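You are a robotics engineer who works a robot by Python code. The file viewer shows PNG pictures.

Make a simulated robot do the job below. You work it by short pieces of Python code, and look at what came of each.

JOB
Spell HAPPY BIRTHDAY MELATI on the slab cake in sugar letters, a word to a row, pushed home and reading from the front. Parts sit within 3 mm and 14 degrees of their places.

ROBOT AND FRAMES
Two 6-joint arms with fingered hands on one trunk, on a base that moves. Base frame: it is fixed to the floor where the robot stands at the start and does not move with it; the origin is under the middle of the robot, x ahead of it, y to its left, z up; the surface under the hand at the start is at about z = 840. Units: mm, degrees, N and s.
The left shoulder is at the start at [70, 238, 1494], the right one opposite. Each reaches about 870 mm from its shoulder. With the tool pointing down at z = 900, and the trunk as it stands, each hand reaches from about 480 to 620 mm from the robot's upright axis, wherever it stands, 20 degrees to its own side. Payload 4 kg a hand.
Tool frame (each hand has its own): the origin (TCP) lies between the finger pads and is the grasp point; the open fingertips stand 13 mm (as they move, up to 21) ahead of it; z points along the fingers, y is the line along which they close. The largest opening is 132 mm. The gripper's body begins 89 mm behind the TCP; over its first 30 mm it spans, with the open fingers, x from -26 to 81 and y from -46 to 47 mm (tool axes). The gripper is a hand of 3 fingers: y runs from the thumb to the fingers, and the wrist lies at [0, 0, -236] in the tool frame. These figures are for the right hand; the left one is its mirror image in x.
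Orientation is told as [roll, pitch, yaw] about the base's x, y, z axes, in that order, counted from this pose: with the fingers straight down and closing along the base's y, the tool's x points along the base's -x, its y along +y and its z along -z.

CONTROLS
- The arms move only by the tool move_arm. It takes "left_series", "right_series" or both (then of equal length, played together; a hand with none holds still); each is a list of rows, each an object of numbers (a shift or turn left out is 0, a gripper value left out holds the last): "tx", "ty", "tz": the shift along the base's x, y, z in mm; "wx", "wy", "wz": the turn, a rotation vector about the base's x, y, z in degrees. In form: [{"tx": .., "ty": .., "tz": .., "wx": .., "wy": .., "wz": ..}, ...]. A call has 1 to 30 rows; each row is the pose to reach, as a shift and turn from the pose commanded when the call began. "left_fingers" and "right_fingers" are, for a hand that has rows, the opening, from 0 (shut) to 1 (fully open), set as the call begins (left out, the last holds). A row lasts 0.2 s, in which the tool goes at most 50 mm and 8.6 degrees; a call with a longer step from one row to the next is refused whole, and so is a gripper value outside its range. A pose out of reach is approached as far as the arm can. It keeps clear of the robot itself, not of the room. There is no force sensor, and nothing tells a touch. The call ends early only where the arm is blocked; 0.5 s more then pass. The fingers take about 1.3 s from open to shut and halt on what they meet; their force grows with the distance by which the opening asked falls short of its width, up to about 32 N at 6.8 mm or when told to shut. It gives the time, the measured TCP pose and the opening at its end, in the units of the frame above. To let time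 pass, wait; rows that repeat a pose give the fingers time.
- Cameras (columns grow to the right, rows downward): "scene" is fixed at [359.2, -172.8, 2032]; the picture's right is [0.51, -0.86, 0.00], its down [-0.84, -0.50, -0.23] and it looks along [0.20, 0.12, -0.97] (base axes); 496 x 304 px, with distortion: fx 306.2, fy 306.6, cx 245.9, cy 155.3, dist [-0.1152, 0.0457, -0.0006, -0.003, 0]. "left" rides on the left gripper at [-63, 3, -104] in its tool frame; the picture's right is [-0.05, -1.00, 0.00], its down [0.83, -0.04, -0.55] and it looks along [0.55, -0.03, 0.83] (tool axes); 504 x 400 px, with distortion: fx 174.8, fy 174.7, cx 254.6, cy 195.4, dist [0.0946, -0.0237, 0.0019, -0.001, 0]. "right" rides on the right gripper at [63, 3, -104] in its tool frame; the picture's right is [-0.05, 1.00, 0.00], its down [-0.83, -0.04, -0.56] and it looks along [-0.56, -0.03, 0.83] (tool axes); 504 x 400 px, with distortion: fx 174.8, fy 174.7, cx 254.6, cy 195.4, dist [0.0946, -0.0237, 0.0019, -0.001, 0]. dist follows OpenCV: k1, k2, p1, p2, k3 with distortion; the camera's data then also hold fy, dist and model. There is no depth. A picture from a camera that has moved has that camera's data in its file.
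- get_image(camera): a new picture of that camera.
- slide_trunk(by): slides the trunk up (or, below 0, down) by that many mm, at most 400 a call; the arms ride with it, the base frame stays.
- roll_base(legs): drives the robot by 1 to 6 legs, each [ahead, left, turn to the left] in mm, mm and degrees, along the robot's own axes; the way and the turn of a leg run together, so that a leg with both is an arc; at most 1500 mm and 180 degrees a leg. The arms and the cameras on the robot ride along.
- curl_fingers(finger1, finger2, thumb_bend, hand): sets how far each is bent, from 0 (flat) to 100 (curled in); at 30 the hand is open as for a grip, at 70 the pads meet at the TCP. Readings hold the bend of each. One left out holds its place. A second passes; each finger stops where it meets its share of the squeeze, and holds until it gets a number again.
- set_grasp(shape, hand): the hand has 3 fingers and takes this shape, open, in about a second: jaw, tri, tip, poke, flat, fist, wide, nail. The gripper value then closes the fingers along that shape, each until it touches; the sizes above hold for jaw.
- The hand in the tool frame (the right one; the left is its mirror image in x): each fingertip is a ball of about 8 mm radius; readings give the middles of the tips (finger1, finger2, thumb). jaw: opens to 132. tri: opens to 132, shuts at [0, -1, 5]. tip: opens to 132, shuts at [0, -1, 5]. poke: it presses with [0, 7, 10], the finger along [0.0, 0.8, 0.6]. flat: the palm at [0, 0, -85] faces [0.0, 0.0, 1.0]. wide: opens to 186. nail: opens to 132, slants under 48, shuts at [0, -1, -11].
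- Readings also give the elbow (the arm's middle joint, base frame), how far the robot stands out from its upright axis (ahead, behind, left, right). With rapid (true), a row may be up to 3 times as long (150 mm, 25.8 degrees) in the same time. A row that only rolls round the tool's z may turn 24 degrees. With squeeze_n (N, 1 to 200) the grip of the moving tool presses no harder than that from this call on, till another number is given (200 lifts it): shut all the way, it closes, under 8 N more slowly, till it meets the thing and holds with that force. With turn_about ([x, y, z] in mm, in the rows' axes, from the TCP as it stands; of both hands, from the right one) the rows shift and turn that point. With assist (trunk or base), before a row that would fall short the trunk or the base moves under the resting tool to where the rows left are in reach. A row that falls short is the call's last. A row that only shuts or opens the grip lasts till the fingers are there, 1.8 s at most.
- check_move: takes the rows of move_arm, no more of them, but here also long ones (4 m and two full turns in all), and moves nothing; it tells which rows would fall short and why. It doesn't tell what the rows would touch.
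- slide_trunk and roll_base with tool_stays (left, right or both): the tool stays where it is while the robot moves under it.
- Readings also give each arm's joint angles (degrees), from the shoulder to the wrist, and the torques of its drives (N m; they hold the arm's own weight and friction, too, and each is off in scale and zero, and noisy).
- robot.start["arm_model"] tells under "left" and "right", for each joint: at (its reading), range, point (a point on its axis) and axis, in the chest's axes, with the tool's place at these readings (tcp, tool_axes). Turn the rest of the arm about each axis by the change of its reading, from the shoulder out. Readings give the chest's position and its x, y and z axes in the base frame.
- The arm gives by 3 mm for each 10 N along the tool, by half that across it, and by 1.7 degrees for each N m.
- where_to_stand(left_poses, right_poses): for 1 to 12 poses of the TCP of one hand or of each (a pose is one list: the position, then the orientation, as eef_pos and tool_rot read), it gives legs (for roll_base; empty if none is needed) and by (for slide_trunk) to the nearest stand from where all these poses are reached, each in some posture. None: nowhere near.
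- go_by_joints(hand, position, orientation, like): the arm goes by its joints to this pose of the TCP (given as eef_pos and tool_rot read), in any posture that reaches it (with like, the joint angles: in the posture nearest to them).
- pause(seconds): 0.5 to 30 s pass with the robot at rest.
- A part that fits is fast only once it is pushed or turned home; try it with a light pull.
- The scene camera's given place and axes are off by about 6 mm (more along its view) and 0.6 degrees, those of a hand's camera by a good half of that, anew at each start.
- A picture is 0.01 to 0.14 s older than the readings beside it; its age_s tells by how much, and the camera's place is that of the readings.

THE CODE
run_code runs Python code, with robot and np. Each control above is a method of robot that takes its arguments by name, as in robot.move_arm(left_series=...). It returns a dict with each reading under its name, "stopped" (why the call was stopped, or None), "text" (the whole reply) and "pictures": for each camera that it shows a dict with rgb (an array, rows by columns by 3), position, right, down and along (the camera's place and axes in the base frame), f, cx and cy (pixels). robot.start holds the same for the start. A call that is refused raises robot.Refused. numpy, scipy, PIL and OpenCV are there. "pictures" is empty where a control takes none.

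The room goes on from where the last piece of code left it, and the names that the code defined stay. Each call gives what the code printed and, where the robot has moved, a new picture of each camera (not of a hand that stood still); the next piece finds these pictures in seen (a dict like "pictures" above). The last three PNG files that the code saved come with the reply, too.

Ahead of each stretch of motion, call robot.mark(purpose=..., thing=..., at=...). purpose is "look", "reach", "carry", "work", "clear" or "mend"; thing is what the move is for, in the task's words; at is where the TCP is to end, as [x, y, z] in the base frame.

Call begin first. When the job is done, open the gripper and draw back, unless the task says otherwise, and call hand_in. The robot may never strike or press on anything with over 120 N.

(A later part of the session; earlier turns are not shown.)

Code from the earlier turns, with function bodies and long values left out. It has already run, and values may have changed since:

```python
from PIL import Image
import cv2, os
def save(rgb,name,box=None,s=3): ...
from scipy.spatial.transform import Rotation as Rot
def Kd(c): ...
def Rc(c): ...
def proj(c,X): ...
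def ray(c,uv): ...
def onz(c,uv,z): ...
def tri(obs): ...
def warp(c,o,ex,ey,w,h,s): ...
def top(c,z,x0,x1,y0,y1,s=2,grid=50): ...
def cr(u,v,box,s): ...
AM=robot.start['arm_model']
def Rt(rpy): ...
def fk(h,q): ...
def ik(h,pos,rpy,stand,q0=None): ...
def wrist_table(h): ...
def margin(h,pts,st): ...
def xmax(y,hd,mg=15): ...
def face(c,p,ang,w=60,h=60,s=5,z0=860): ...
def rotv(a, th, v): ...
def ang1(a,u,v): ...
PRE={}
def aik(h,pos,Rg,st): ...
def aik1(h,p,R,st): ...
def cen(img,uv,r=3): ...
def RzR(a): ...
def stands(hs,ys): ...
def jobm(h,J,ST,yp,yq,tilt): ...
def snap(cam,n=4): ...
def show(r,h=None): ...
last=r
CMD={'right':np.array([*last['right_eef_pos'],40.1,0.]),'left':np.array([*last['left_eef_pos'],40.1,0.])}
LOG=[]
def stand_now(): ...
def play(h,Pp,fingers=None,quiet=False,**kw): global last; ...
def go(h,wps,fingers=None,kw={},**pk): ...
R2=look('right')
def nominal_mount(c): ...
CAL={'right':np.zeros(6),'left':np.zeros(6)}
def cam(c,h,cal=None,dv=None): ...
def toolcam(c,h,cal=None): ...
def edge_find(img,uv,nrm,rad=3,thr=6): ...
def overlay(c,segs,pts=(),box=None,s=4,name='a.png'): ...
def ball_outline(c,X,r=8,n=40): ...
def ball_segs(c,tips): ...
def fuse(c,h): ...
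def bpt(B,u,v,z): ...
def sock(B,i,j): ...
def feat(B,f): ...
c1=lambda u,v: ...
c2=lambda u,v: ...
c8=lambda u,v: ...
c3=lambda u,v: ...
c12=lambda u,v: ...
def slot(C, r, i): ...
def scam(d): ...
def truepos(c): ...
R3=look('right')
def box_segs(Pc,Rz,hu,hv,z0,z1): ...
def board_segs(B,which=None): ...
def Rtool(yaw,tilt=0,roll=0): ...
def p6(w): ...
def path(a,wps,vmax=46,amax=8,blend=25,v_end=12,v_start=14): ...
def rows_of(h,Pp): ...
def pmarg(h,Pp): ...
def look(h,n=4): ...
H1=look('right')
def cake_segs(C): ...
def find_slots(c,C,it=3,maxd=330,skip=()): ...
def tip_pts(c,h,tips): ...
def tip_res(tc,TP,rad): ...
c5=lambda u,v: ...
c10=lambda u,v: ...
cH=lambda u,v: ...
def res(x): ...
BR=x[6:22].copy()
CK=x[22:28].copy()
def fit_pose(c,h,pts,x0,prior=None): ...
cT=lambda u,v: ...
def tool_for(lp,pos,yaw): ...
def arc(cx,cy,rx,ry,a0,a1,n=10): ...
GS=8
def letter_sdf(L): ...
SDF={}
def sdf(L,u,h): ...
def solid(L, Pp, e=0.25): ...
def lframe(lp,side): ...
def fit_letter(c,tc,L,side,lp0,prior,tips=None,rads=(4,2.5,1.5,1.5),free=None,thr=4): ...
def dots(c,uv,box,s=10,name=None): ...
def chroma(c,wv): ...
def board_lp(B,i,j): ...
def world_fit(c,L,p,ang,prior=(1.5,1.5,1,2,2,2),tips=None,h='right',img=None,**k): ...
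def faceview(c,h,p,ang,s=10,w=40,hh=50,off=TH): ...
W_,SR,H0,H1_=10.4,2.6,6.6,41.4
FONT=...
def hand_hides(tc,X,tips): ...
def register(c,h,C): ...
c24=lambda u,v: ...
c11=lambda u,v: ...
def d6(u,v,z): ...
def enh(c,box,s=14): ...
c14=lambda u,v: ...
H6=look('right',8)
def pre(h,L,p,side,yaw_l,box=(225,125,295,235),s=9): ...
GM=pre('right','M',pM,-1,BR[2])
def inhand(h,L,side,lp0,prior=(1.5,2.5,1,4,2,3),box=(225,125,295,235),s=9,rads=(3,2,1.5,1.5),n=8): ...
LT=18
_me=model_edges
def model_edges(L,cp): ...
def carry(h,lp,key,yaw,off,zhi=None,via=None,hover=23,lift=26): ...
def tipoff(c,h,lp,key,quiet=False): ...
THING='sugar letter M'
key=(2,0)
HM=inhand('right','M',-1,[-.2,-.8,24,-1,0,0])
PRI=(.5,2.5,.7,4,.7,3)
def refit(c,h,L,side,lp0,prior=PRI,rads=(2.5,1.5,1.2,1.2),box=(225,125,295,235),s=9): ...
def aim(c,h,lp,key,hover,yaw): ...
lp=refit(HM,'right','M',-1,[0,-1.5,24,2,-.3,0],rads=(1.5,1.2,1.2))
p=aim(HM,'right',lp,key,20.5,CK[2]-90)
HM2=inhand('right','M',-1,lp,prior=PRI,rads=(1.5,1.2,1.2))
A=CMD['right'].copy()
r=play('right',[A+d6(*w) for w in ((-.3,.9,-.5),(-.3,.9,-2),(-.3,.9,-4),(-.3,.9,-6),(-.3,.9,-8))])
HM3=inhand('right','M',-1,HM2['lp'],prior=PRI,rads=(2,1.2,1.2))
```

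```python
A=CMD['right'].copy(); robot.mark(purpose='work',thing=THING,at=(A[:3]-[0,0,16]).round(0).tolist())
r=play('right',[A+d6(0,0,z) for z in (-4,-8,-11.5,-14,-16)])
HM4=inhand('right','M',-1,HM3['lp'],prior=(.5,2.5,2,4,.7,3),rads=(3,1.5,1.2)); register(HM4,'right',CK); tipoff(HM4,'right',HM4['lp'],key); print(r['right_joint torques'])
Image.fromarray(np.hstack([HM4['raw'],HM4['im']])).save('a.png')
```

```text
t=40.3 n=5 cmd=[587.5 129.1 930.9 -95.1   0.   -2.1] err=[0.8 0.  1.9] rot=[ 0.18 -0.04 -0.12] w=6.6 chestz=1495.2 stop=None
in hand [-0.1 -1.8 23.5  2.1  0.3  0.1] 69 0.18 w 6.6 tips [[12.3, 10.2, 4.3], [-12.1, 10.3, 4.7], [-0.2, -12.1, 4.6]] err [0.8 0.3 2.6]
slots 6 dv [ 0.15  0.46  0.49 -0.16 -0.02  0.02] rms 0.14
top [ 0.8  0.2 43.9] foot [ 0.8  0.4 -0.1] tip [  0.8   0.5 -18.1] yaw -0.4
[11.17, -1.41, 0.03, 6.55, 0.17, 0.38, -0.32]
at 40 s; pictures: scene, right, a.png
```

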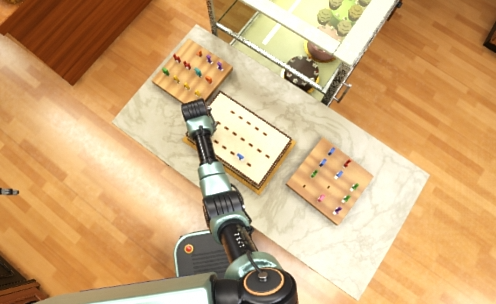

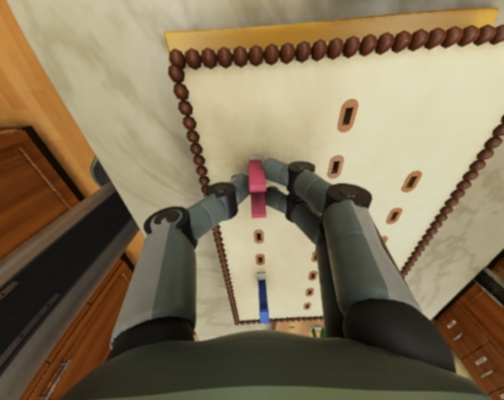

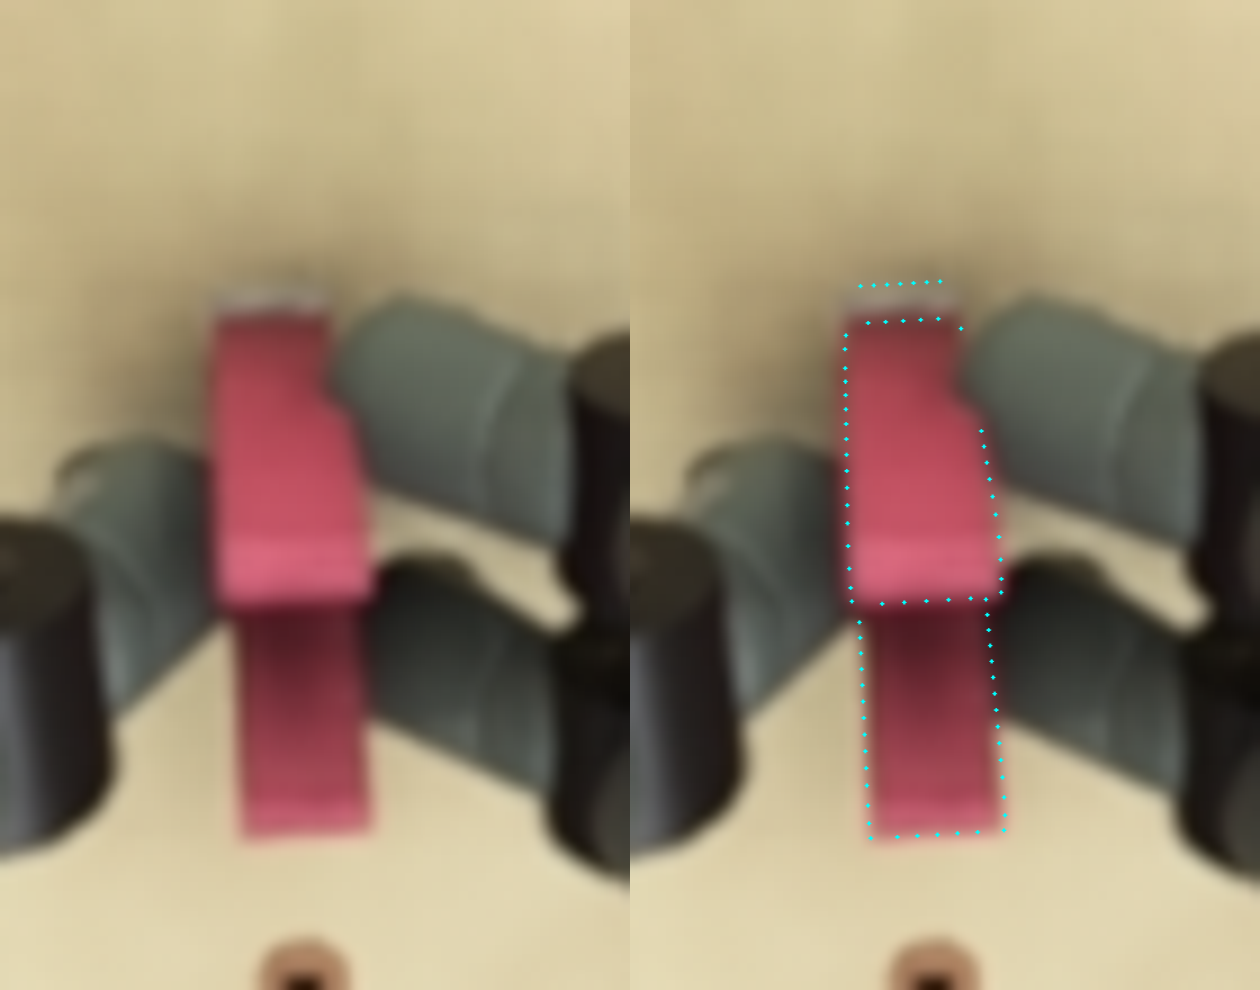

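```python
A=CMD['right'].copy()
r=play('right',[A+d6(0,0,z) for z in (3,5,6.5)])
HM5=inhand('right','M',-1,HM4['lp'],prior=(.5,2.5,2,4,.7,3),rads=(3,1.5,1.2)); register(HM5,'right',CK); tipoff(HM5,'right',HM5['lp'],key); print(r['right_joint torques'])
Image.fromarray(np.hstack([HM4['raw'],HM5['raw']])).save('a.png')
```

```text
t=41.1 n=3 cmd=[587.5 129.1 937.4 -95.1   0.   -2.1] err=[ 0.2 -0.1 -0.1] rot=[ 0.18 -0.04 -0.12] w=6.5 chestz=1493.5 stop=None
in hand [-0.1 -1.9 24.6  2.4  0.3 -0.1] 70 0.18 w 6.5 tips [[12.3, 10.2, 4.3], [-12.1, 10.3, 4.7], [-0.2, -12.1, 4.6]] err [-0.2 -0.5  0.4]
slots 6 dv [ 0.47  1.15  0.37 -0.18 -0.03  0.06] rms 0.15
top [ 0.3 -0.  47.1] foot [0.1 0.2 3.1] tip [  0.    0.3 -14.9] yaw -0.2
[11.43, -2.9, 0.21, 7.89, 0.0, 0.09, -0.36]
at 41 s; pictures: scene, right, a.png
```

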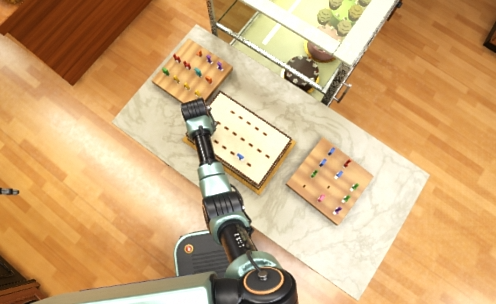

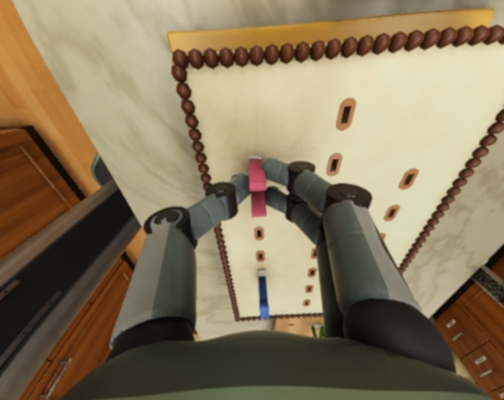

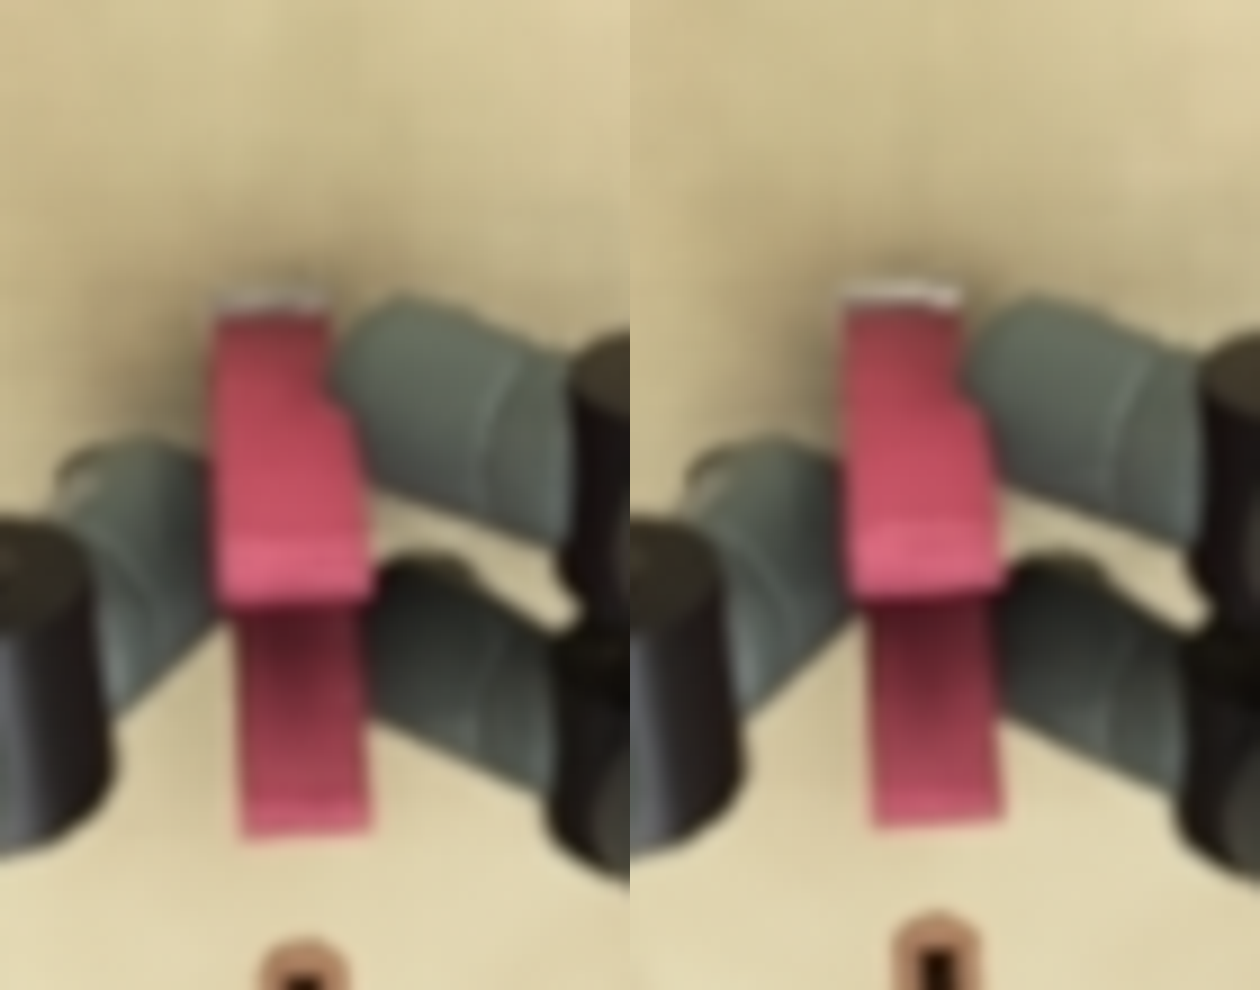

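```python
A=CMD['right'].copy()
r=play('right',[A+d6(0,0,z) for z in (-1,-3,-6,-9,-11.5)],fingers=0,squeeze_n=22)
HM6=inhand('right','M',-1,HM4['lp'],prior=(.5,2.5,2,4,.7,3),rads=(3,1.5,1.2)); register(HM6,'right',CK); tipoff(HM6,'right',HM6['lp'],key); print(r['right_joint torques'])
A=CMD['right'].copy()
r=play('right',[A+d6(0,0,z) for z in (5,9,11)])
HM7=inhand('right','M',-1,HM6['lp'],prior=(.5,2.5,2,4,.7,3),rads=(3,1.5,1.2)); register(HM7,'right',CK); tipoff(HM7,'right',HM7['lp'],key); print(r['right_joint torques'])
Image.fromarray(np.hstack([HM6['raw'],HM7['raw']])).save('a.png')
```

```text
t=42.4 n=5 cmd=[587.5 129.1 925.9 -95.1   0.   -2.1] err=[1.3 0.  7.5] rot=[ 0.16 -0.24 -0.22] w=6.6 chestz=1495.2 stop=None
in hand [ 0.3 -1.9 22.5  2.6  0.5  0.2] 77 0.18 w 6.6 tips [[12.0, 8.4, 5.7], [-12.0, 9.2, 5.0], [-0.5, -11.2, 3.0]] err [0.9 0.4 7.6]
slots 6 dv [-0.37  0.59 -0.5  -0.04 -0.    0.08] rms 0.14
top [ 0.5  0.5 44. ] foot [ 0.3  0.9 -0. ] tip [  0.2   1.1 -18. ] yaw -0.5
[8.99, -0.55, 0.32, 3.42, 0.17, 0.49, -0.36]
t=43.4 n=3 cmd=[587.5 129.1 936.9 -95.1   0.   -2.1] err=[ 0.1 -1.6  0.9] rot=[-0.02 -0.03 -0.12] w=6.3 chestz=1495.4 stop=None
in hand [ 0.2 -1.9 23.6  2.5  0.5 -0.3] 70 0.15 w 6.3 tips [[12.1, 10.5, 4.3], [-11.7, 11.0, 5.3], [-0.5, -11.2, 3.0]] err [-0.1 -1.3  0.5]
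slots 6 dv [ 0.03  0.98  0.02 -0.03 -0.04  0.03] rms 0.19
top [ 0.  -0.9 47.3] foot [-0.3 -0.5  3.3] tip [ -0.4  -0.4 -14.7] yaw 0.0
[11.52, -2.9, 0.13, 7.52, 0.1, -0.05, -0.34]
at 43 s; pictures: scene, a.png
```

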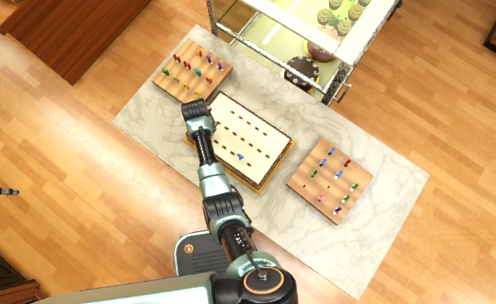

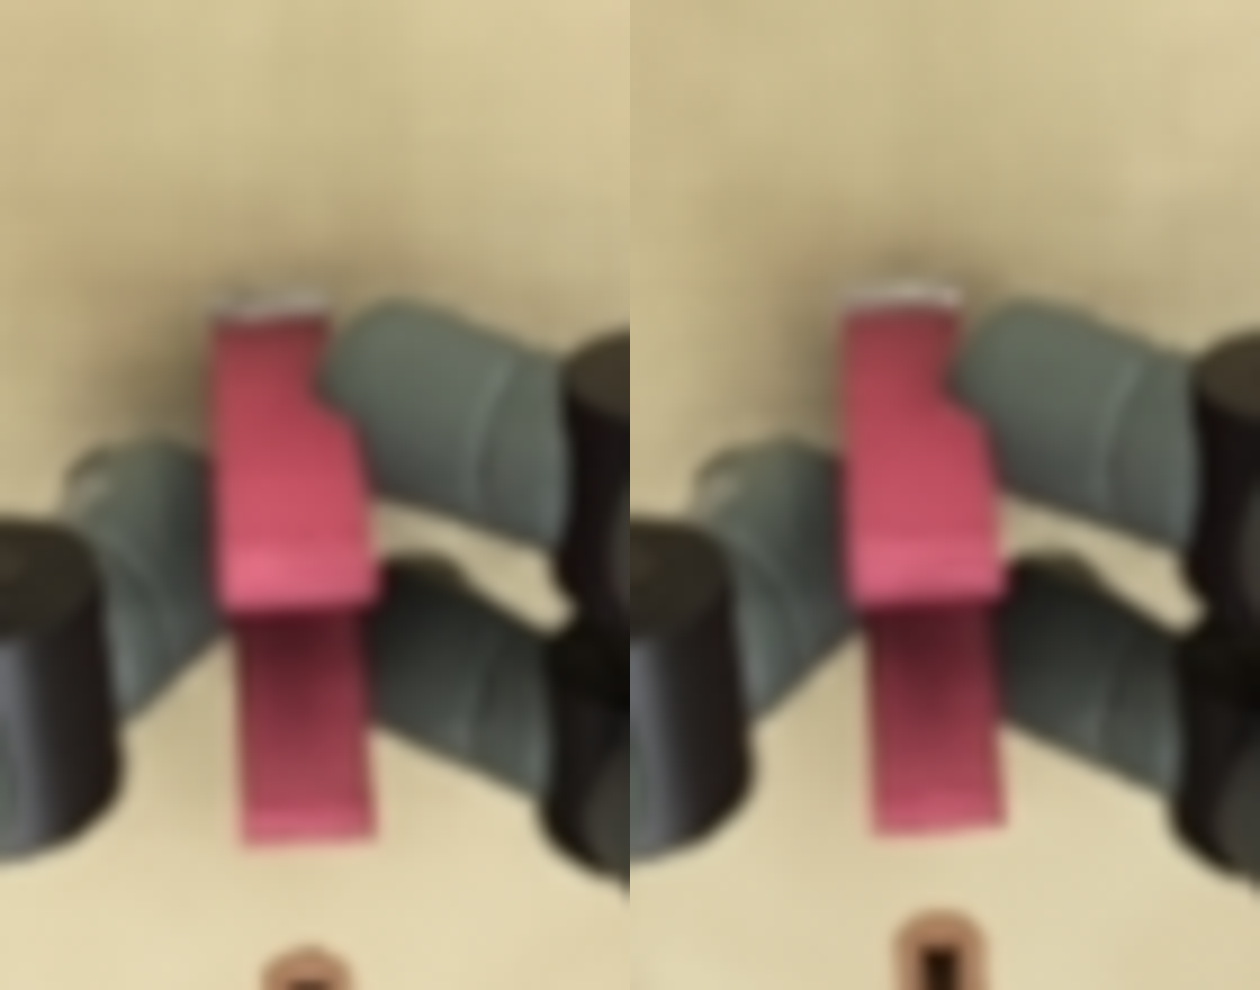

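```python
def facecmp(c,h,L,p,ang,s=10,w=40,hh=50):
    im=faceview(c,h,p,ang,s,w,hh)
    if L in FONT:
        sdf(L,[0],[0]); cs,_=cv2.findContours((SDF[L]<0).astype(np.uint8),cv2.RETR_LIST,cv2.CHAIN_APPROX_NONE)
        for k in cs:
            k=k[::5,0,:]/GS-[20,5]
            for u,z in k: cv2.circle(im,(int((u+w/2)*s),int((hh-2-z)*s)),1,(0,255,255),-1)
    return im
Image.fromarray(np.vstack([np.hstack([facecmp(c,'right',L,board_lp(BR,i,j),BR[2]) for c,L,i,j in rw]) for rw in (((GM,'R',0,1),(H6,'R',0,1),(H1,'R',0,1),(H1,'P',2,2)),((GM,'Y',1,0),(R3,'Y',1,0),(R2,'P',3,2),(R3,'M',0,2)))])).save('a.png')
```

```text
at 43 s; pictures: a.png
```

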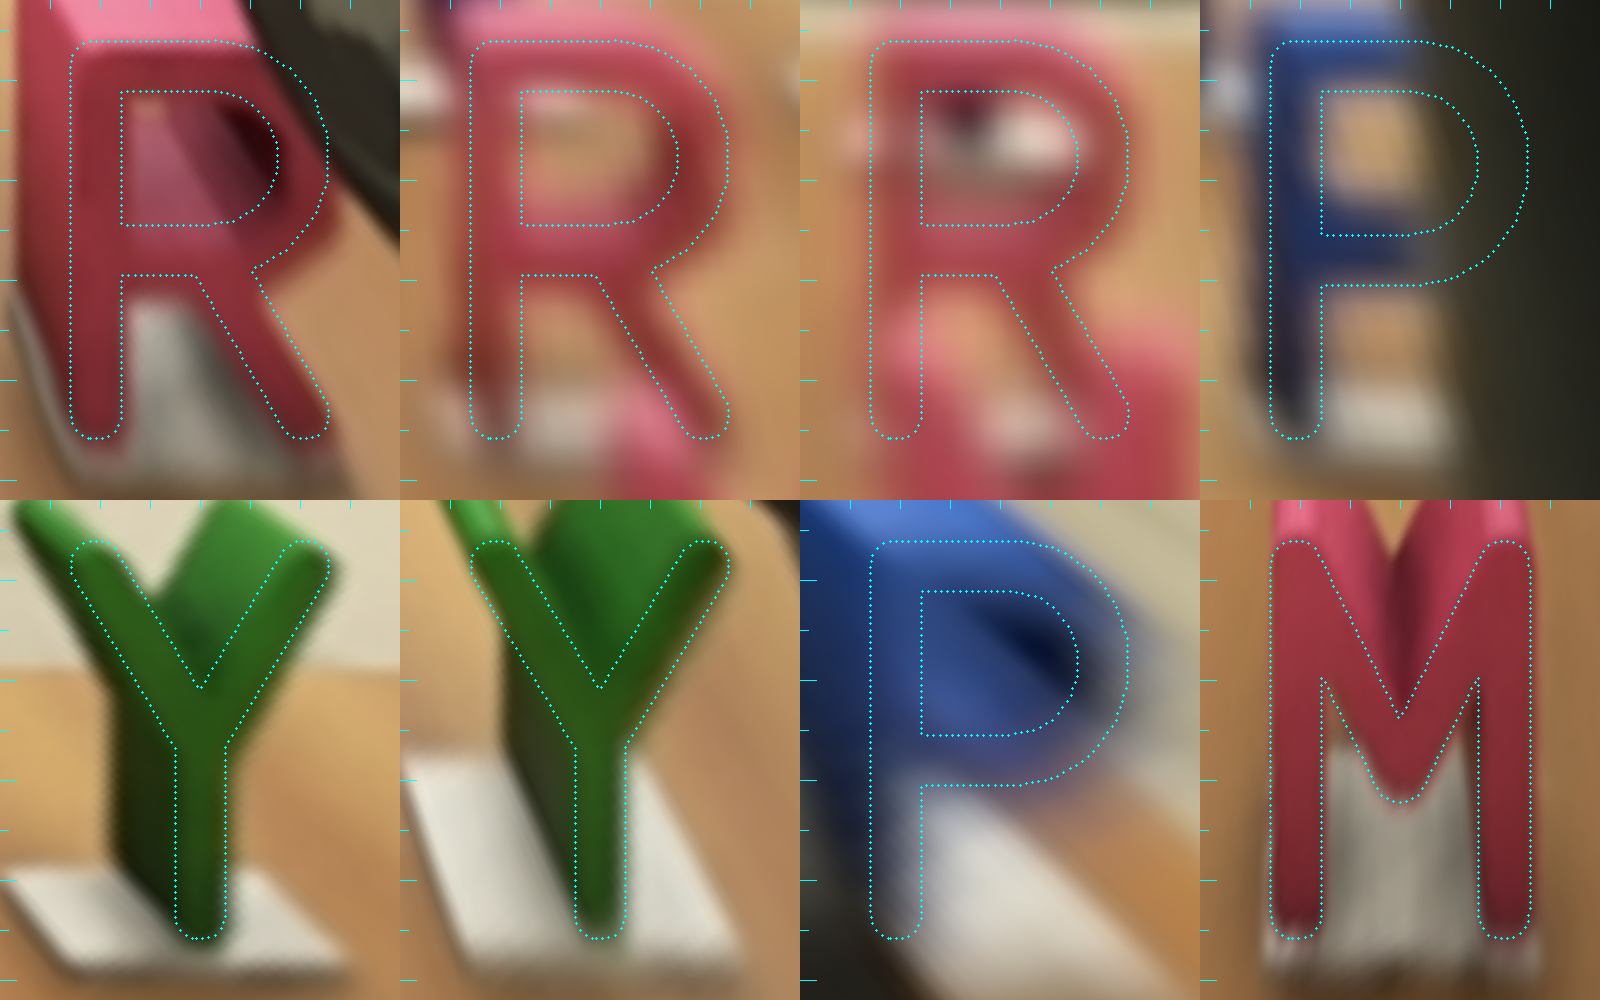

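```python
bowl=[(-W_,H1_),(4.5,H1_),(W_,36.5),(W_,27),(4.5,22),(-W_,22)]
FONT['P']=[[(-W_,H0)]+bowl]; FONT['R']=[[(-W_,H0)]+bowl,[(1,22),(W_,H0)]]; SDF.clear()
def grip_lp(side,u,hh,tilt,y=-1.):
    "letter pose in the tool for tips centred on (u,hh) of the letter; tilt as in Rtool"
    Rl=Rot.from_euler('y',-tilt,degrees=True); t=np.array([0,y,4.6])-Rl.as_matrix()@[side*u,0,-hh]
    return np.r_[t,Rl.as_rotvec(degrees=True)]
def tips_on(L,side,lp):
    R,t=lframe(lp,side); q=(np.array([[12,0,4.8],[0,0,4.2],[-12,0,4.8]])-t)@R
    return [(round(a,1),round(c,1),round(float(sdf(L,[a],[c])[0]),1)) for a,b,c in q]
st=stand_now()
for L,ij,key_ in (('R',(0,1),(1,2)),('P',(2,2),(0,2)),('P',(3,2),(0,3)),('P',(2,2),(0,3)),('P',(3,2),(0,2))):
  for tilt in (-8,-12):
    lp=grip_lp(-1,-.4,22.6,tilt); print(L,ij,key_,tilt,np.array(tips_on(L,-1,lp)).tolist())
    ps=[tool_for(lp,board_lp(BR,*ij)+[0,0,z],BR[2]) for z in (0,60)]+[tool_for(lp,slot(CK,*key_)+[0,0,z],CK[2]-90) for z in (-3,70)]
    for z in (1494,1450,1420): print('     ',z,[float(aik1('right',p[:3],Rtool(*p[3:]),[*st[:3],z])[1]) for p in ps])
for L,ij,key_,hh in (('T',(2,1),(1,3),41),('Y',(1,0),(0,4),35),('Y',(2,0),(1,7),35)):
    lp=grip_lp(-1,0,hh,0); print(L,np.array(tips_on(L,-1,lp)).tolist())
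    ps=[tool_for(lp,board_lp(BR,*ij)+[0,0,z],BR[2]) for z in (0,70)]+[tool_for(lp,slot(CK,*key_)+[0,0,z],CK[2]-90) for z in (-3,70)]
    for z in (1494,1450,1420): print('     ',z,[float(aik1('right',p[:3],Rtool(*p[3:]),[*st[:3],z])[1]) for p in ps])
```

```text
R (0, 1) (1, 2) -8 [[-12.3, 20.7, -0.7], [-0.5, 23.0, -1.6], [11.5, 24.1, 0.4]]
      1494 [48.8, 37.5, -0.2, 11.2]
      1450 [40.3, -50.0, 6.9, 9.9]
      1420 [-50.0, -50.0, 11.4, 5.0]
R (0, 1) (1, 2) -12 [[-12.1, 19.9, -0.9], [-0.5, 23.0, -1.6], [11.4, 24.9, -0.4]]
      1494 [46.6, 35.3, -4.4, 6.9]
      1450 [38.1, -50.0, 2.7, 9.6]
      1420 [-50.0, -50.0, 7.0, 4.6]
P (2, 2) (0, 2) -8 [[-12.3, 20.7, -0.7], [-0.5, 23.0, -1.6], [11.5, 24.1, 0.4]]
      1494 [26.4, 39.0, -1.6, 9.8]
      1450 [35.8, 40.7, 5.5, 11.1]
      1420 [41.7, 40.7, 9.9, 6.2]
P (2, 2) (0, 2) -12 [[-12.1, 19.9, -0.9], [-0.5, 23.0, -1.6], [11.4, 24.9, -0.4]]
      1494 [29.9, 42.8, -5.3, 6.0]
      1450 [39.5, 44.1, 1.8, 10.9]
      1420 [45.1, 44.6, 6.1, 5.8]
P (3, 2) (0, 3) -8 [[-12.3, 20.7, -0.7], [-0.5, 23.0, -1.6], [11.5, 24.1, 0.4]]
      1494 [12.1, 23.7, 5.3, 15.2]
      1450 [20.7, 31.2, 12.7, 7.6]
      1420 [26.1, 35.8, 15.0, 2.8]
P (3, 2) (0, 3) -12 [[-12.1, 19.9, -0.9], [-0.5, 23.0, -1.6], [11.4, 24.9, -0.4]]
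      1494 [15.8, 27.7, 1.9, 13.6]
      1450 [24.7, 35.5, 9.2, 6.9]
      1420 [30.3, 39.9, 13.7, 2.0]
P (2, 2) (0, 3) -8 [[-12.3, 20.7, -0.7], [-0.5, 23.0, -1.6], [11.5, 24.1, 0.4]]
      1494 [26.4, 39.0, 5.3, 15.2]
      1450 [35.8, 40.7, 12.7, 7.6]
      1420 [41.7, 40.7, 15.0, 2.8]
P (2, 2) (0, 3) -12 [[-12.1, 19.9, -0.9], [-0.5, 23.0, -1.6], [11.4, 24.9, -0.4]]
      1494 [29.9, 42.8, 1.9, 13.6]
      1450 [39.5, 44.1, 9.2, 6.9]
      1420 [45.1, 44.6, 13.7, 2.0]
P (3, 2) (0, 2) -8 [[-12.3, 20.7, -0.7], [-0.5, 23.0, -1.6], [11.5, 24.1, 0.4]]
      1494 [12.1, 23.7, -1.6, 9.8]
      1450 [20.7, 31.2, 5.5, 11.1]
      1420 [26.1, 35.8, 9.9, 6.2]
P (3, 2) (0, 2) -12 [[-12.1, 19.9, -0.9], [-0.5, 23.0, -1.6], [11.4, 24.9, -0.4]]
      1494 [15.8, 27.7, -5.3, 6.0]
      1450 [24.7, 35.5, 1.8, 10.9]
      1420 [30.3, 39.9, 6.1, 5.8]
T [[-12.0, 40.8, -0.9], [0.0, 41.4, -2.6], [12.0, 40.8, -0.9]]
      1494 [22.3, 35.5, 18.6, 12.4]
      1450 [30.8, 42.6, 17.4, 5.2]
      1420 [36.2, -50.0, 12.3, 0.5]
Y [[-12.0, 34.8, 2.2], [0.0, 35.4, 3.2], [12.0, 34.8, 2.2]]
      1494 [31.9, -50.0, 19.6, 13.9]
      1450 [41.1, -50.0, 18.7, 6.9]
      1420 [-50.0, -50.0, 13.7, 2.3]
Y [[-12.0, 34.8, 2.2], [0.0, 35.4, 3.2], [12.0, 34.8, 2.2]]
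      1494 [17.9, 31.0, 21.5, 9.7]
      1450 [26.4, -50.0, 14.3, 2.9]
      1420 [31.7, -50.0, 9.5, -1.6]
at 43 s; pictures: none, as the robot has not moved
```

```python
from scipy.optimize import linprog
def contacts(L,q,re=6.5):
    cs=[]
    for st_ in FONT[L]:
        st_=np.array(st_,float)
        for a,b in zip(st_[:-1],st_[1:]):
            t=np.clip((q-a)@(b-a)/((b-a)@(b-a)),0,1); v=a+t*(b-a)-q; d=np.linalg.norm(v); off=max(d-SR,0); cs.append((off,v/(d+1e-9)))
    m=min(c[0] for c in cs)
    if m>re*.93: return None
    ax=np.sqrt(re*re-m*m); out=[]
    for off,e in cs:
        if np.hypot(off,ax)<re+.35:
            n=np.array([e[0]*off,ax,e[1]*off]); n/=np.linalg.norm(n)
            if not any(n@o[1]>.995 for o in out): out.append((q+e*off,n))
    return out
def feasible(CS,mu):
    cols=[];th=[]
    for k,cs in enumerate(CS):
        sg=1 if k==1 else -1
        for p,n in cs:
            n=n*[1,sg,1]; P3=np.array([p[0],-sg*5,p[1]-25]); a=np.cross(n,[0,0,1.]); a/=np.linalg.norm(a); b=np.cross(n,a)
            for t in np.arange(8)*np.pi/4:
                f=n+mu*(a*np.cos(t)+b*np.sin(t)); cols.append(np.r_[f,np.cross(P3,f),f[1]*(k==1),f[1]*(k==0)-f[1]*(k==2)])
    return linprog(np.zeros(len(cols)),A_eq=np.array(cols).T,b_eq=[0]*6+[1,0],bounds=(0,None)).status==0
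def need_mu(L,u,hh,tilt):
    e=np.array([np.cos(np.radians(tilt)),np.sin(np.radians(tilt))]); up=np.array([-e[1],e[0]])
    CS=[contacts(L,np.array([u,hh])+e*k*12+up*(.4 if k==0 else -.2)) for k in(-1,0,1)]
    if any(c is None for c in CS): return 9
    lo,hi=0,2
    for i in range(6):
        m=(lo+hi)/2
        if feasible(CS,m): hi=m
        else: lo=m
    return hi
def robust_mu(L,u,hh,tilt): return max(need_mu(L,u+a,hh+b,tilt) for a,b in((0,0),(.7,0),(-.7,0),(0,1.2),(0,-1.2)))
def best(L,tilt,n=8):
    e=np.array([np.cos(np.radians(tilt)),np.sin(np.radians(tilt))]); U,Hh=np.meshgrid(np.arange(-12,12,.5),np.arange(14,44,.5))
    sc=sum(np.maximum(sdf(L,U+k*12*e[0],Hh+k*12*e[1])+1.2,0)**2*(2 if k==0 else 1) for k in(-1,0,1))+100*(Hh-12*abs(e[1])<10.5); idx=np.argsort(sc.ravel())[:n*3:3]
    r=sorted((robust_mu(L,U.ravel()[i],Hh.ravel()[i],tilt),U.ravel()[i],Hh.ravel()[i]) for i in idx); return np.array(r[0]).round(2).tolist()
print('T failed',need_mu('T',0,35.3,0),need_mu('T',0,36.5,0),'T good',robust_mu('T',0,41.2,0),'M',need_mu('M',0,21,0))
for t in (0,10,20,30,40,50): print(t,'Y',best('Y',t),'P',best('P',t,3))
for hh in (32,33,34,35,36,37): print(hh,need_mu('Y',0,hh,0))
```

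```text
T failed 1.34375 0.46875 T good 0.0625 M 0.0625
0 Y [0.84, 3.0, 36.5] P [0.19, -1.0, 24.0]
10 Y [0.69, 4.0, 37.5] P [0.09, -0.5, 23.5]
20 Y [0.53, 4.0, 36.0] P [0.09, -0.5, 22.0]
30 Y [0.28, 3.0, 34.5] P [0.09, -1.0, 22.0]
40 Y [0.19, 4.5, 33.5] P [0.06, 0.0, 20.5]
50 Y [0.12, 4.5, 33.5] P [0.19, 0.0, 21.0]
32 0.53125
33 0.5
34 0.46875
35 0.5
36 0.53125
37 0.59375
at 43 s; pictures: none, as the robot has not moved
```

```python
_aik=aik
def aik(h,pos,Rg,st):
    q,mg=_aik(h,pos,Rg,st)
    m=AM[h]; ax,pt,g,d=PRE[h]; hd=-np.radians(st[:,2])
    w=rotv(np.array([0,0,1.]),hd,pos-236.3*Rg[:,:,2]-np.c_[st[:,0],st[:,1],st[:,3]])-pt[1]
    u=rotv(ax[3],np.radians(q[:,3]-m['at'][3]),np.tile(pt[5]-pt[3],(len(pos),1)))+pt[3]-pt[1]
    dz=(np.hypot(w[:,0],w[:,2])-abs(u@ax[1])-8)/3
    return q,np.where(mg<=-50,dz,np.minimum(mg,dz))
def seat(h,c,lp,key,extra=2.5):
    o,_=tipoff(c,h,lp,key,quiet=True); A=CMD[h].copy(); D=o[1][2]+extra
    robot.mark(purpose='work',thing=THING,at=(A[:3]-[0,0,D]).round(0).tolist())
    n=max(2,int(np.ceil(D/3.5))); return play(h,[A+d6(0,0,-D*(1-(1-(k+1)/n)**1.3)) for k in range(n)])
def to_next(h,g,thing,opening=.19,zc=None,via=None):
    global THING
    A=CMD[h].copy(); zc=zc or CK[3]+44+13+14
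    robot.mark(purpose='clear',thing=THING,at=[round(A[0]),round(A[1]),round(zc)])
    r=play(h,[A,A+[0,0,3,0,0,0]],fingers=opening,quiet=True) if False else None
    THING=thing; robot.mark(purpose='reach',thing=THING,at=g[:3].round(0).tolist())
    d=g-A; n=np.linalg.norm(d[:2]); w1=A.copy(); w1[2]=zc+6; w2=g-d*min(.35,110/n); w2[2]=zc+4; w3=g.copy(); w3[2]=max(g[2]+25,BR[3]+44+13+22)
    Pp=np.vstack([A,path(A,[w1,*(via or [w2]),w3,g],blend=[18]+[45]*len(via or [w2])+[20],v_start=12,v_end=10)]); q,m=pmarg(h,Pp)
    if m.min()<0: print('margin',m.round(0),q[m.argmin()].round(0))
    if m.min()<-2: raise RuntimeError('reach')
    return play(h,Pp,fingers=opening)
def pre(h,L,p,side,yaw_l,want,box=(225,125,295,235),s=9):
    c=look(h,6); cc=cam(c,h); Rl=cc['Rtool'].T@Rt([0,0,yaw_l]); lp0=np.r_[cc['Rtool'].T@(p-cc['ptool']),Rot.from_matrix(Rl).as_rotvec(degrees=True)]
    lp,info=fit_letter(c,toolcam(c,h),L,side,lp0,np.array([.6,.8,.6,1,.6,1.]),tips=c['tips'],rads=(2.5,1.5,1.2)); c['lp']=lp; c['lp0']=lp0
    print('want',want.round(1),'by arm',lp0.round(1),'fit',lp.round(1),info['n'],info['med'].round(2),'err',(c['tcp']-c['cmd'][:3]).round(1)); print('tips on',np.array(tips_on(L,side,lp)).tolist())
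    c['im']=dots(c,info['uv'],box,s); c['raw']=overlay(c,[],box=box,s=s,name=None); return c
r=seat('right',HM7,HM7['lp'],key)
want=grip_lp(-1,-.7,23.4,-6); pL=board_lp(BR,0,1); g=tool_for(want,pL,BR[2]); g[:3]-=[-.3,0,1.0]; g[3]-=.15
r=to_next('right',g,'sugar letter R')
GP=pre('right','R',pL,-1,BR[2],want); Image.fromarray(np.hstack([GP['raw'],GP['im']])).save('a.png')
```

```text
t=44.1 n=2 cmd=[587.5 129.1 931.  -95.1   0.   -2.1] err=[-0.8  0.5  2.4] rot=[ 0.08 -0.04 -0.12] w=6.3 chestz=1494.2 stop=None
t=46.2 n=19 cmd=[ 600.5 -353.2  896.4   -8.9   -6.     0. ] err=[-11.7 480.4  74.4] rot=[  6.61   2.27 -85.46] w=25.2 chestz=1494.7 stop=None
want [ 1.7 -1.  27.9  0.   6.   0. ] by arm [-479.2   46.9  103.2    1.7    1.6  -85.8] fit [-479.1   47.2  103.4    2.     1.6  -85.9] 21 0.24 err [-11.3 480.6  74.4]
tips on [[-86.3, 98.1, 9.0], [-85.4, 98.6, 9.0], [-84.5, 98.0, 9.0]]
at 46 s; pictures: scene, right, a.png
```

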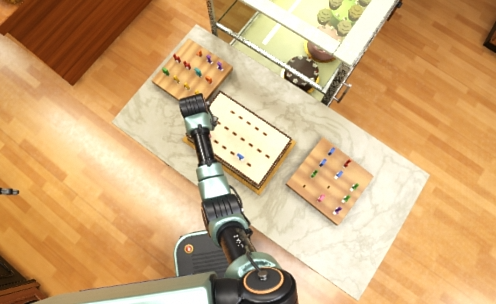

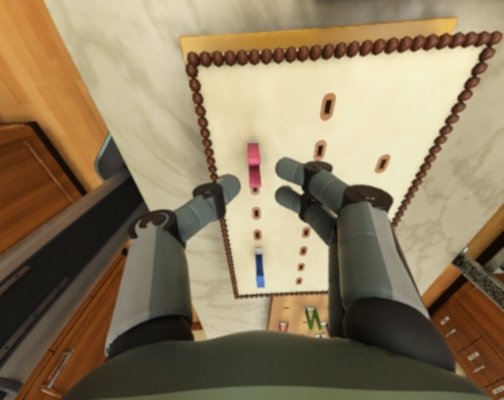

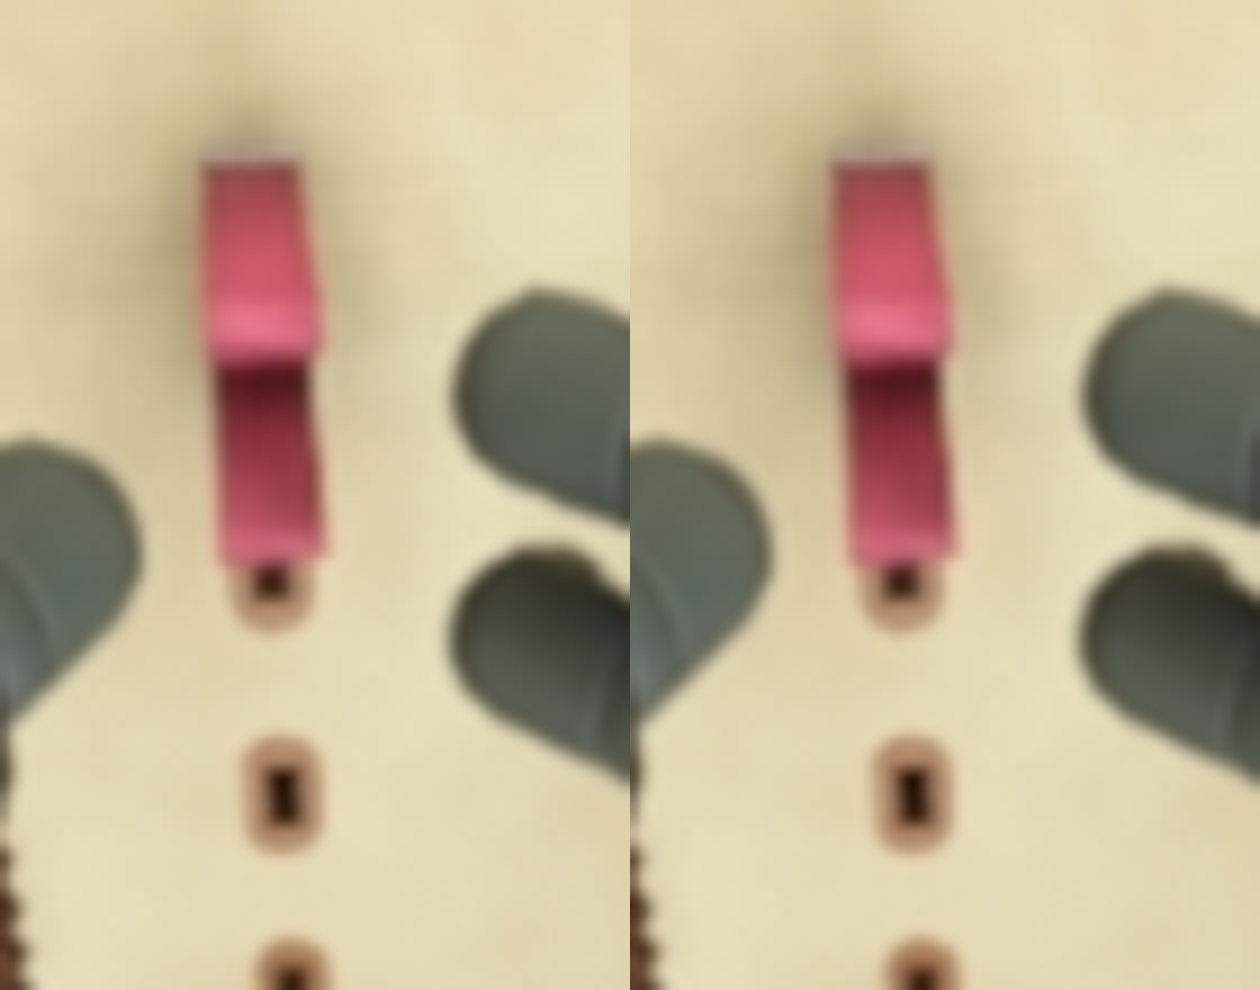

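```python
print(last['text'][:900]); print([k for k in last.keys()])
A=LOG[-2][1]; d=g-A; n=np.linalg.norm(d[:2]); zc=CK[3]+71; w1=A.copy(); w1[2]=zc+6; w2=g-d*min(.35,110/n); w2[2]=zc+4; w3=g.copy(); w3[2]=max(g[2]+25,BR[3]+79)
Pp=np.vstack([A,path(A,[w1,w2,w3,g],blend=[18,45,20],v_start=12,v_end=10)]); q,m=pmarg('right',Pp); print(np.c_[Pp,q,m].round(1)[:9]); print(stand_now())
```

```text
time: 46.2
left_eef_pos: [21.9, 591.4, 1067.5]
left_tool_rot: [-0.1, 0.1, 40.1]
left_gripper_width: 131.9
left_shape: jaw
left_bend: [30.0, 30.0, 30.0]
left_fingertips: [[-12.1, 73.8, 4.9], [12.5, 74.7, 4.8], [-0.1, -75.5, 4.1]]
left_joint angles: [7.0, 56.6, 0.0, 77.9, 55.9, -90.2, 79.9]
left_joint torques: [8.87, 13.82, -0.26, 2.91, -0.1, -0.06, 0.07]
left_elbow: [-163.0, 330.9, 1325.5]
right_eef_pos: [588.8, 127.2, 970.8]
right_tool_rot: [2.1, 0.0, -94.6]
right_gripper_width: 25.2
right_shape: jaw
right_bend: [62.0, 62.0, 62.0]
right_fingertips: [[12.2, 19.4, 4.8], [-11.7, 20.1, 4.4], [-0.1, -21.2, 4.3]]
right_joint angles: [27.6, -12.7, 0.0, 62.9, -12.8, -89.6, 50.5]
right_joint torques: [11.9, -1.94, 0.09, 7.78, 0.06, -0.01, -0.39]
right_elbow: [362.1, -106.6, 1230.3]
right hand out of reach, approached as far as the arm can: row 4 (row 4: the arm would meet the robot's body; short 
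['stopped', 'text', 'time', 'left_eef_pos', 'left_tool_rot', 'left_gripper_width', 'left_shape', 'left_bend', 'left_fingertips', 'left_joint angles', 'left_joint torques', 'left_elbow', 'right_eef_pos', 'right_tool_rot', 'right_gripper_width', 'right_shape', 'right_bend', 'right_fingertips', 'right_joint angles', 'right_joint torques', 'right_elbow', 'right hand out of reach, approached as far as the arm can', "right joints allow a turn about the tool's z of", 'trunk travel left (down, up)', 'robot x, y, heading', 'stands out', 'chest position', 'chest axes', 'pictures']
[[ 587.5  129.1  931.   -95.1    0.    -2.1   29.6  -11.8    0.    52.1  -12.   -81.2   52.7   11. ]
 [ 587.5  129.1  939.9  -95.1    0.    -2.1   29.1  -12.     0.    54.5  -12.1  -83.1   52.3   11. ]
 [ 587.5  129.1  957.6  -95.1    0.    -2.1   28.4  -12.4    0.    58.8  -12.5  -86.6   51.7   10.6]
 [ 587.7  124.5  983.1  -94.3   -0.    -2.1   27.2  -12.8    0.    65.3  -13.   -91.8   49.6   10.2]
 [ 588.6   90.8  987.2  -88.2   -0.5   -1.9   22.5  -10.6    0.    73.9  -11.5  -95.6   41.1   12.4]
 [ 589.7   49.   987.   -80.8   -1.    -1.7   17.3   -7.     0.    82.    -8.6  -98.5   31.5   16. ]
 [ 590.9    6.1  986.7  -73.1   -1.5   -1.5   12.4   -2.5    0.    89.1   -4.6 -100.7   22.8   14.3]
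 [ 592.   -36.8  986.5  -65.4   -2.1   -1.4    7.6    2.9    0.    95.1    0.6 -102.    15.3   13. ]
 [ 593.2  -79.7  986.3  -57.8   -2.6   -1.2    2.8    9.4    0.   100.1    6.9 -102.1    8.9   12.9]]
[71.9, -129.7, np.float64(40.08799109150094), 1494.7]
at 46 s; pictures: none, as the robot has not moved
```

```python
print(last['right hand out of reach, approached as far as the arm can'])
CMD['right']=np.array([587.9,127.2,970.3,-94.7,0,-2.1])
def check(h,Pp,verbose=True):
    r=robot.check_move(**{h+'_series':rows_of(h,Pp)}); 
    if verbose: print(r['text'])
    return r
A=CMD['right'].copy(); w1=A+[4,-50,8,8,0,0]
Pp=path(A,[w1,w2,w3,g],blend=[18,45,20],v_start=12,v_end=10); rr=check('right',Pp); print(rr.keys())
for key_,hh,tl in (((1,2),23.4,-6),((1,3),41,0),((0,2),23.4,-6),((0,3),23.4,-6),((0,4),34.5,-33),((1,7),34.5,-33)):
    lp=grip_lp(-1,0,hh,tl); ps=np.array([tool_for(lp,slot(CK,*key_)+[0,0,z],CK[2]-90) for z in (70,50,30,-3)]); print(key_,pmarg('right',ps)[0][:,:2].round(0).tolist()); check('right',ps)
```

```text
row 4 (row 4: the arm would meet the robot's body; short by 14.0 mm and 0.0 degrees)
every row is in reach
right fingertips at the last pose, as now bent (base frame): [[592.0, -332.0, 890.0], [616.0, -336.0, 893.0], [597.0, -375.0, 893.0]]
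dict_keys(['stopped', 'text', 'every row is in reach', 'right fingertips at the last pose, as now bent (base frame)', 'pictures'])
(1, 2) [[37.0, -5.0], [37.0, -5.0], [38.0, -5.0], [41.0, -5.0]]
every row is in reach
right fingertips at the last pose, as now bent (base frame): [[671.0, 95.0, 929.0], [669.0, 71.0, 932.0], [629.0, 87.0, 932.0]]
(1, 3) [[27.0, -0.0], [27.0, -0.0], [26.0, -0.0], [27.0, -0.0]]
every row is in reach
right fingertips at the last pose, as now bent (base frame): [[668.0, 57.0, 948.0], [666.0, 33.0, 948.0], [626.0, 49.0, 949.0]]
(0, 2) [[38.0, 4.0], [39.0, 4.0], [40.0, 4.0], [44.0, 4.0]]
every row is in reach
right fingertips at the last pose, as now bent (base frame): [[732.0, 33.0, 929.0], [730.0, 9.0, 932.0], [691.0, 24.0, 932.0]]
(0, 3) [[32.0, 8.0], [32.0, 7.0], [33.0, 7.0], [35.0, 7.0]]
every row is in reach
right fingertips at the last pose, as now bent (base frame): [[729.0, -5.0, 929.0], [727.0, -29.0, 932.0], [687.0, -14.0, 932.0]]
(0, 4) [[46.0, 2.0], [50.0, 2.0], [53.0, 2.0], [51.0, 2.0]]
right hand would fall short: row 3, 4 (row 3: the arm is stretched; short by 5.0 mm and 0.0 degrees; the last pose is in reach with the trunk moved by -50.0 mm; with assist the robot looks for a place from which the rows are in reach)
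right fingertips at the last pose, as now bent (base frame): [[726.0, -45.0, 935.0], [724.0, -65.0, 948.0], [684.0, -51.0, 943.0]]
(1, 7) [[23.0, 2.0], [23.0, 1.0], [24.0, 1.0], [25.0, 1.0]]
right hand would fall short: row 1 (row 1: joint 5 at its end (1 is at the shoulder); short by 36.0 mm and 5.0 degrees; another posture of the arm reaches the last pose; with assist the robot looks for a place from which the rows are in reach)
right fingertips at the last pose, as now bent (base frame): [[655.0, -97.0, 935.0], [653.0, -117.0, 948.0], [613.0, -103.0, 943.0]]
at 46 s; pictures: scene
```

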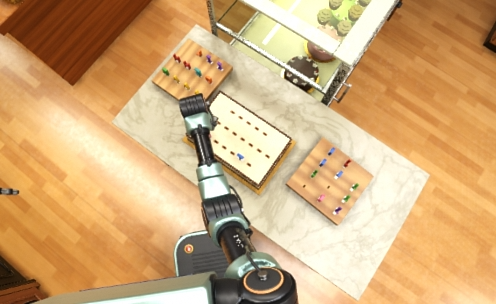

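```python
_play=play
def play(h,Pp,fingers=None,quiet=False,**kw):
    Pp=np.array(Pp,float); rr=check(h,Pp,False)
    if 'every row is in reach' not in rr['text']: print(rr['text']); print(np.c_[Pp,pmarg(h,Pp)[0]].round(0)); raise RuntimeError('not in reach; nothing moved')
    r=_play(h,Pp,fingers,quiet,**kw)
    bad=[k for k in r if 'out of reach' in k]
    if bad: print(r[bad[0]]); raise RuntimeError('fell short')
    return r
robot.mark(purpose='reach',thing=THING,at=g[:3].round(0).tolist())
r=play('right',Pp,fingers=.19)
GP=pre('right','R',pL,-1,BR[2],want); Image.fromarray(np.hstack([GP['raw'],GP['im']])).save('a.png')
```

```text
t=46.8 n=17 cmd=[ 600.5 -353.2  896.4   -8.9   -6.     0. ] err=[-12.  479.7  74.1] rot=[  6.61   2.26 -85.56] w=25.2 chestz=1494.7 stop=None
row 1 (row 1: the arm would meet the robot's body; short by 8.0 mm and 1.0 degrees)
Traceback (most recent call last):
  File "code49", line 11, in <module>
    r=play('right',Pp,fingers=.19)
  File "code49", line 8, in play
    if bad: print(r[bad[0]]); raise RuntimeError('fell short')
                              ^^^^^^^^^^^^^^^^^^^^^^^^^^^^^^^^
RuntimeError: fell short
at 47 s; pictures: scene
```

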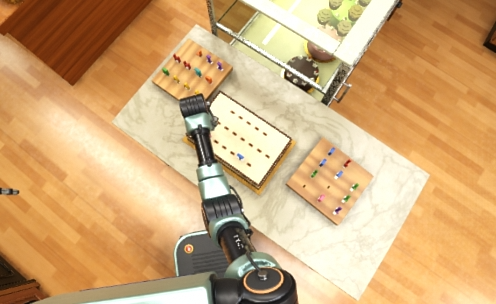

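```python
CMD['right']=np.array([587.9,126.9,970.3,-94.7,0,-2.1]); A=CMD['right'].copy()
Pp=path(A,[A+[30,-22,9,4,0,0],A+[32,-120,12,22,0,0],w2,w3,g],blend=[15,45,45,20],v_start=12,v_end=10); print(np.c_[Pp,pmarg('right',Pp)[0][:,:2]].round(1)[:6])
r=play('right',Pp,fingers=.19)
GP=pre('right','R',pL,-1,BR[2],want); Image.fromarray(np.hstack([GP['raw'],GP['im']])).save('a.png')
```

```text
[[595.  121.7 972.4 -93.8   0.   -2.1  28.  -11.6]
 [608.9 111.2 976.6 -91.9   0.   -2.1  28.4  -9.6]
 [618.3  87.7 979.8 -87.5   0.   -2.1  26.1  -7.1]
 [618.9  53.6 980.9 -81.3   0.   -2.1  21.4  -4. ]
 [618.9  12.  982.  -73.7  -0.2  -2.   16.2   0.3]
 [616.5 -31.2 982.8 -66.   -0.7  -1.9  11.    5.3]]
t=51.1 n=17 cmd=[ 600.5 -353.2  896.4   -8.9   -6.     0. ] err=[ 0.8 -2.2  1.5] rot=[-0.15  0.33  0.11] w=25.2 chestz=1494.4 stop=None
want [ 1.7 -1.  27.9  0.   6.   0. ] by arm [ 3.6  1.3 28.9 -0.2  5.7 -0. ] fit [ 2.7  1.7 28.6 -0.   5.7  0.2] 68 0.29 err [ 1.2 -2.5  2.2]
tips on [[-11.6, 22.8, -1.4], [0.2, 24.6, -0.0], [12.2, 25.1, 0.0]]
at 51 s; pictures: scene, right, a.png
```

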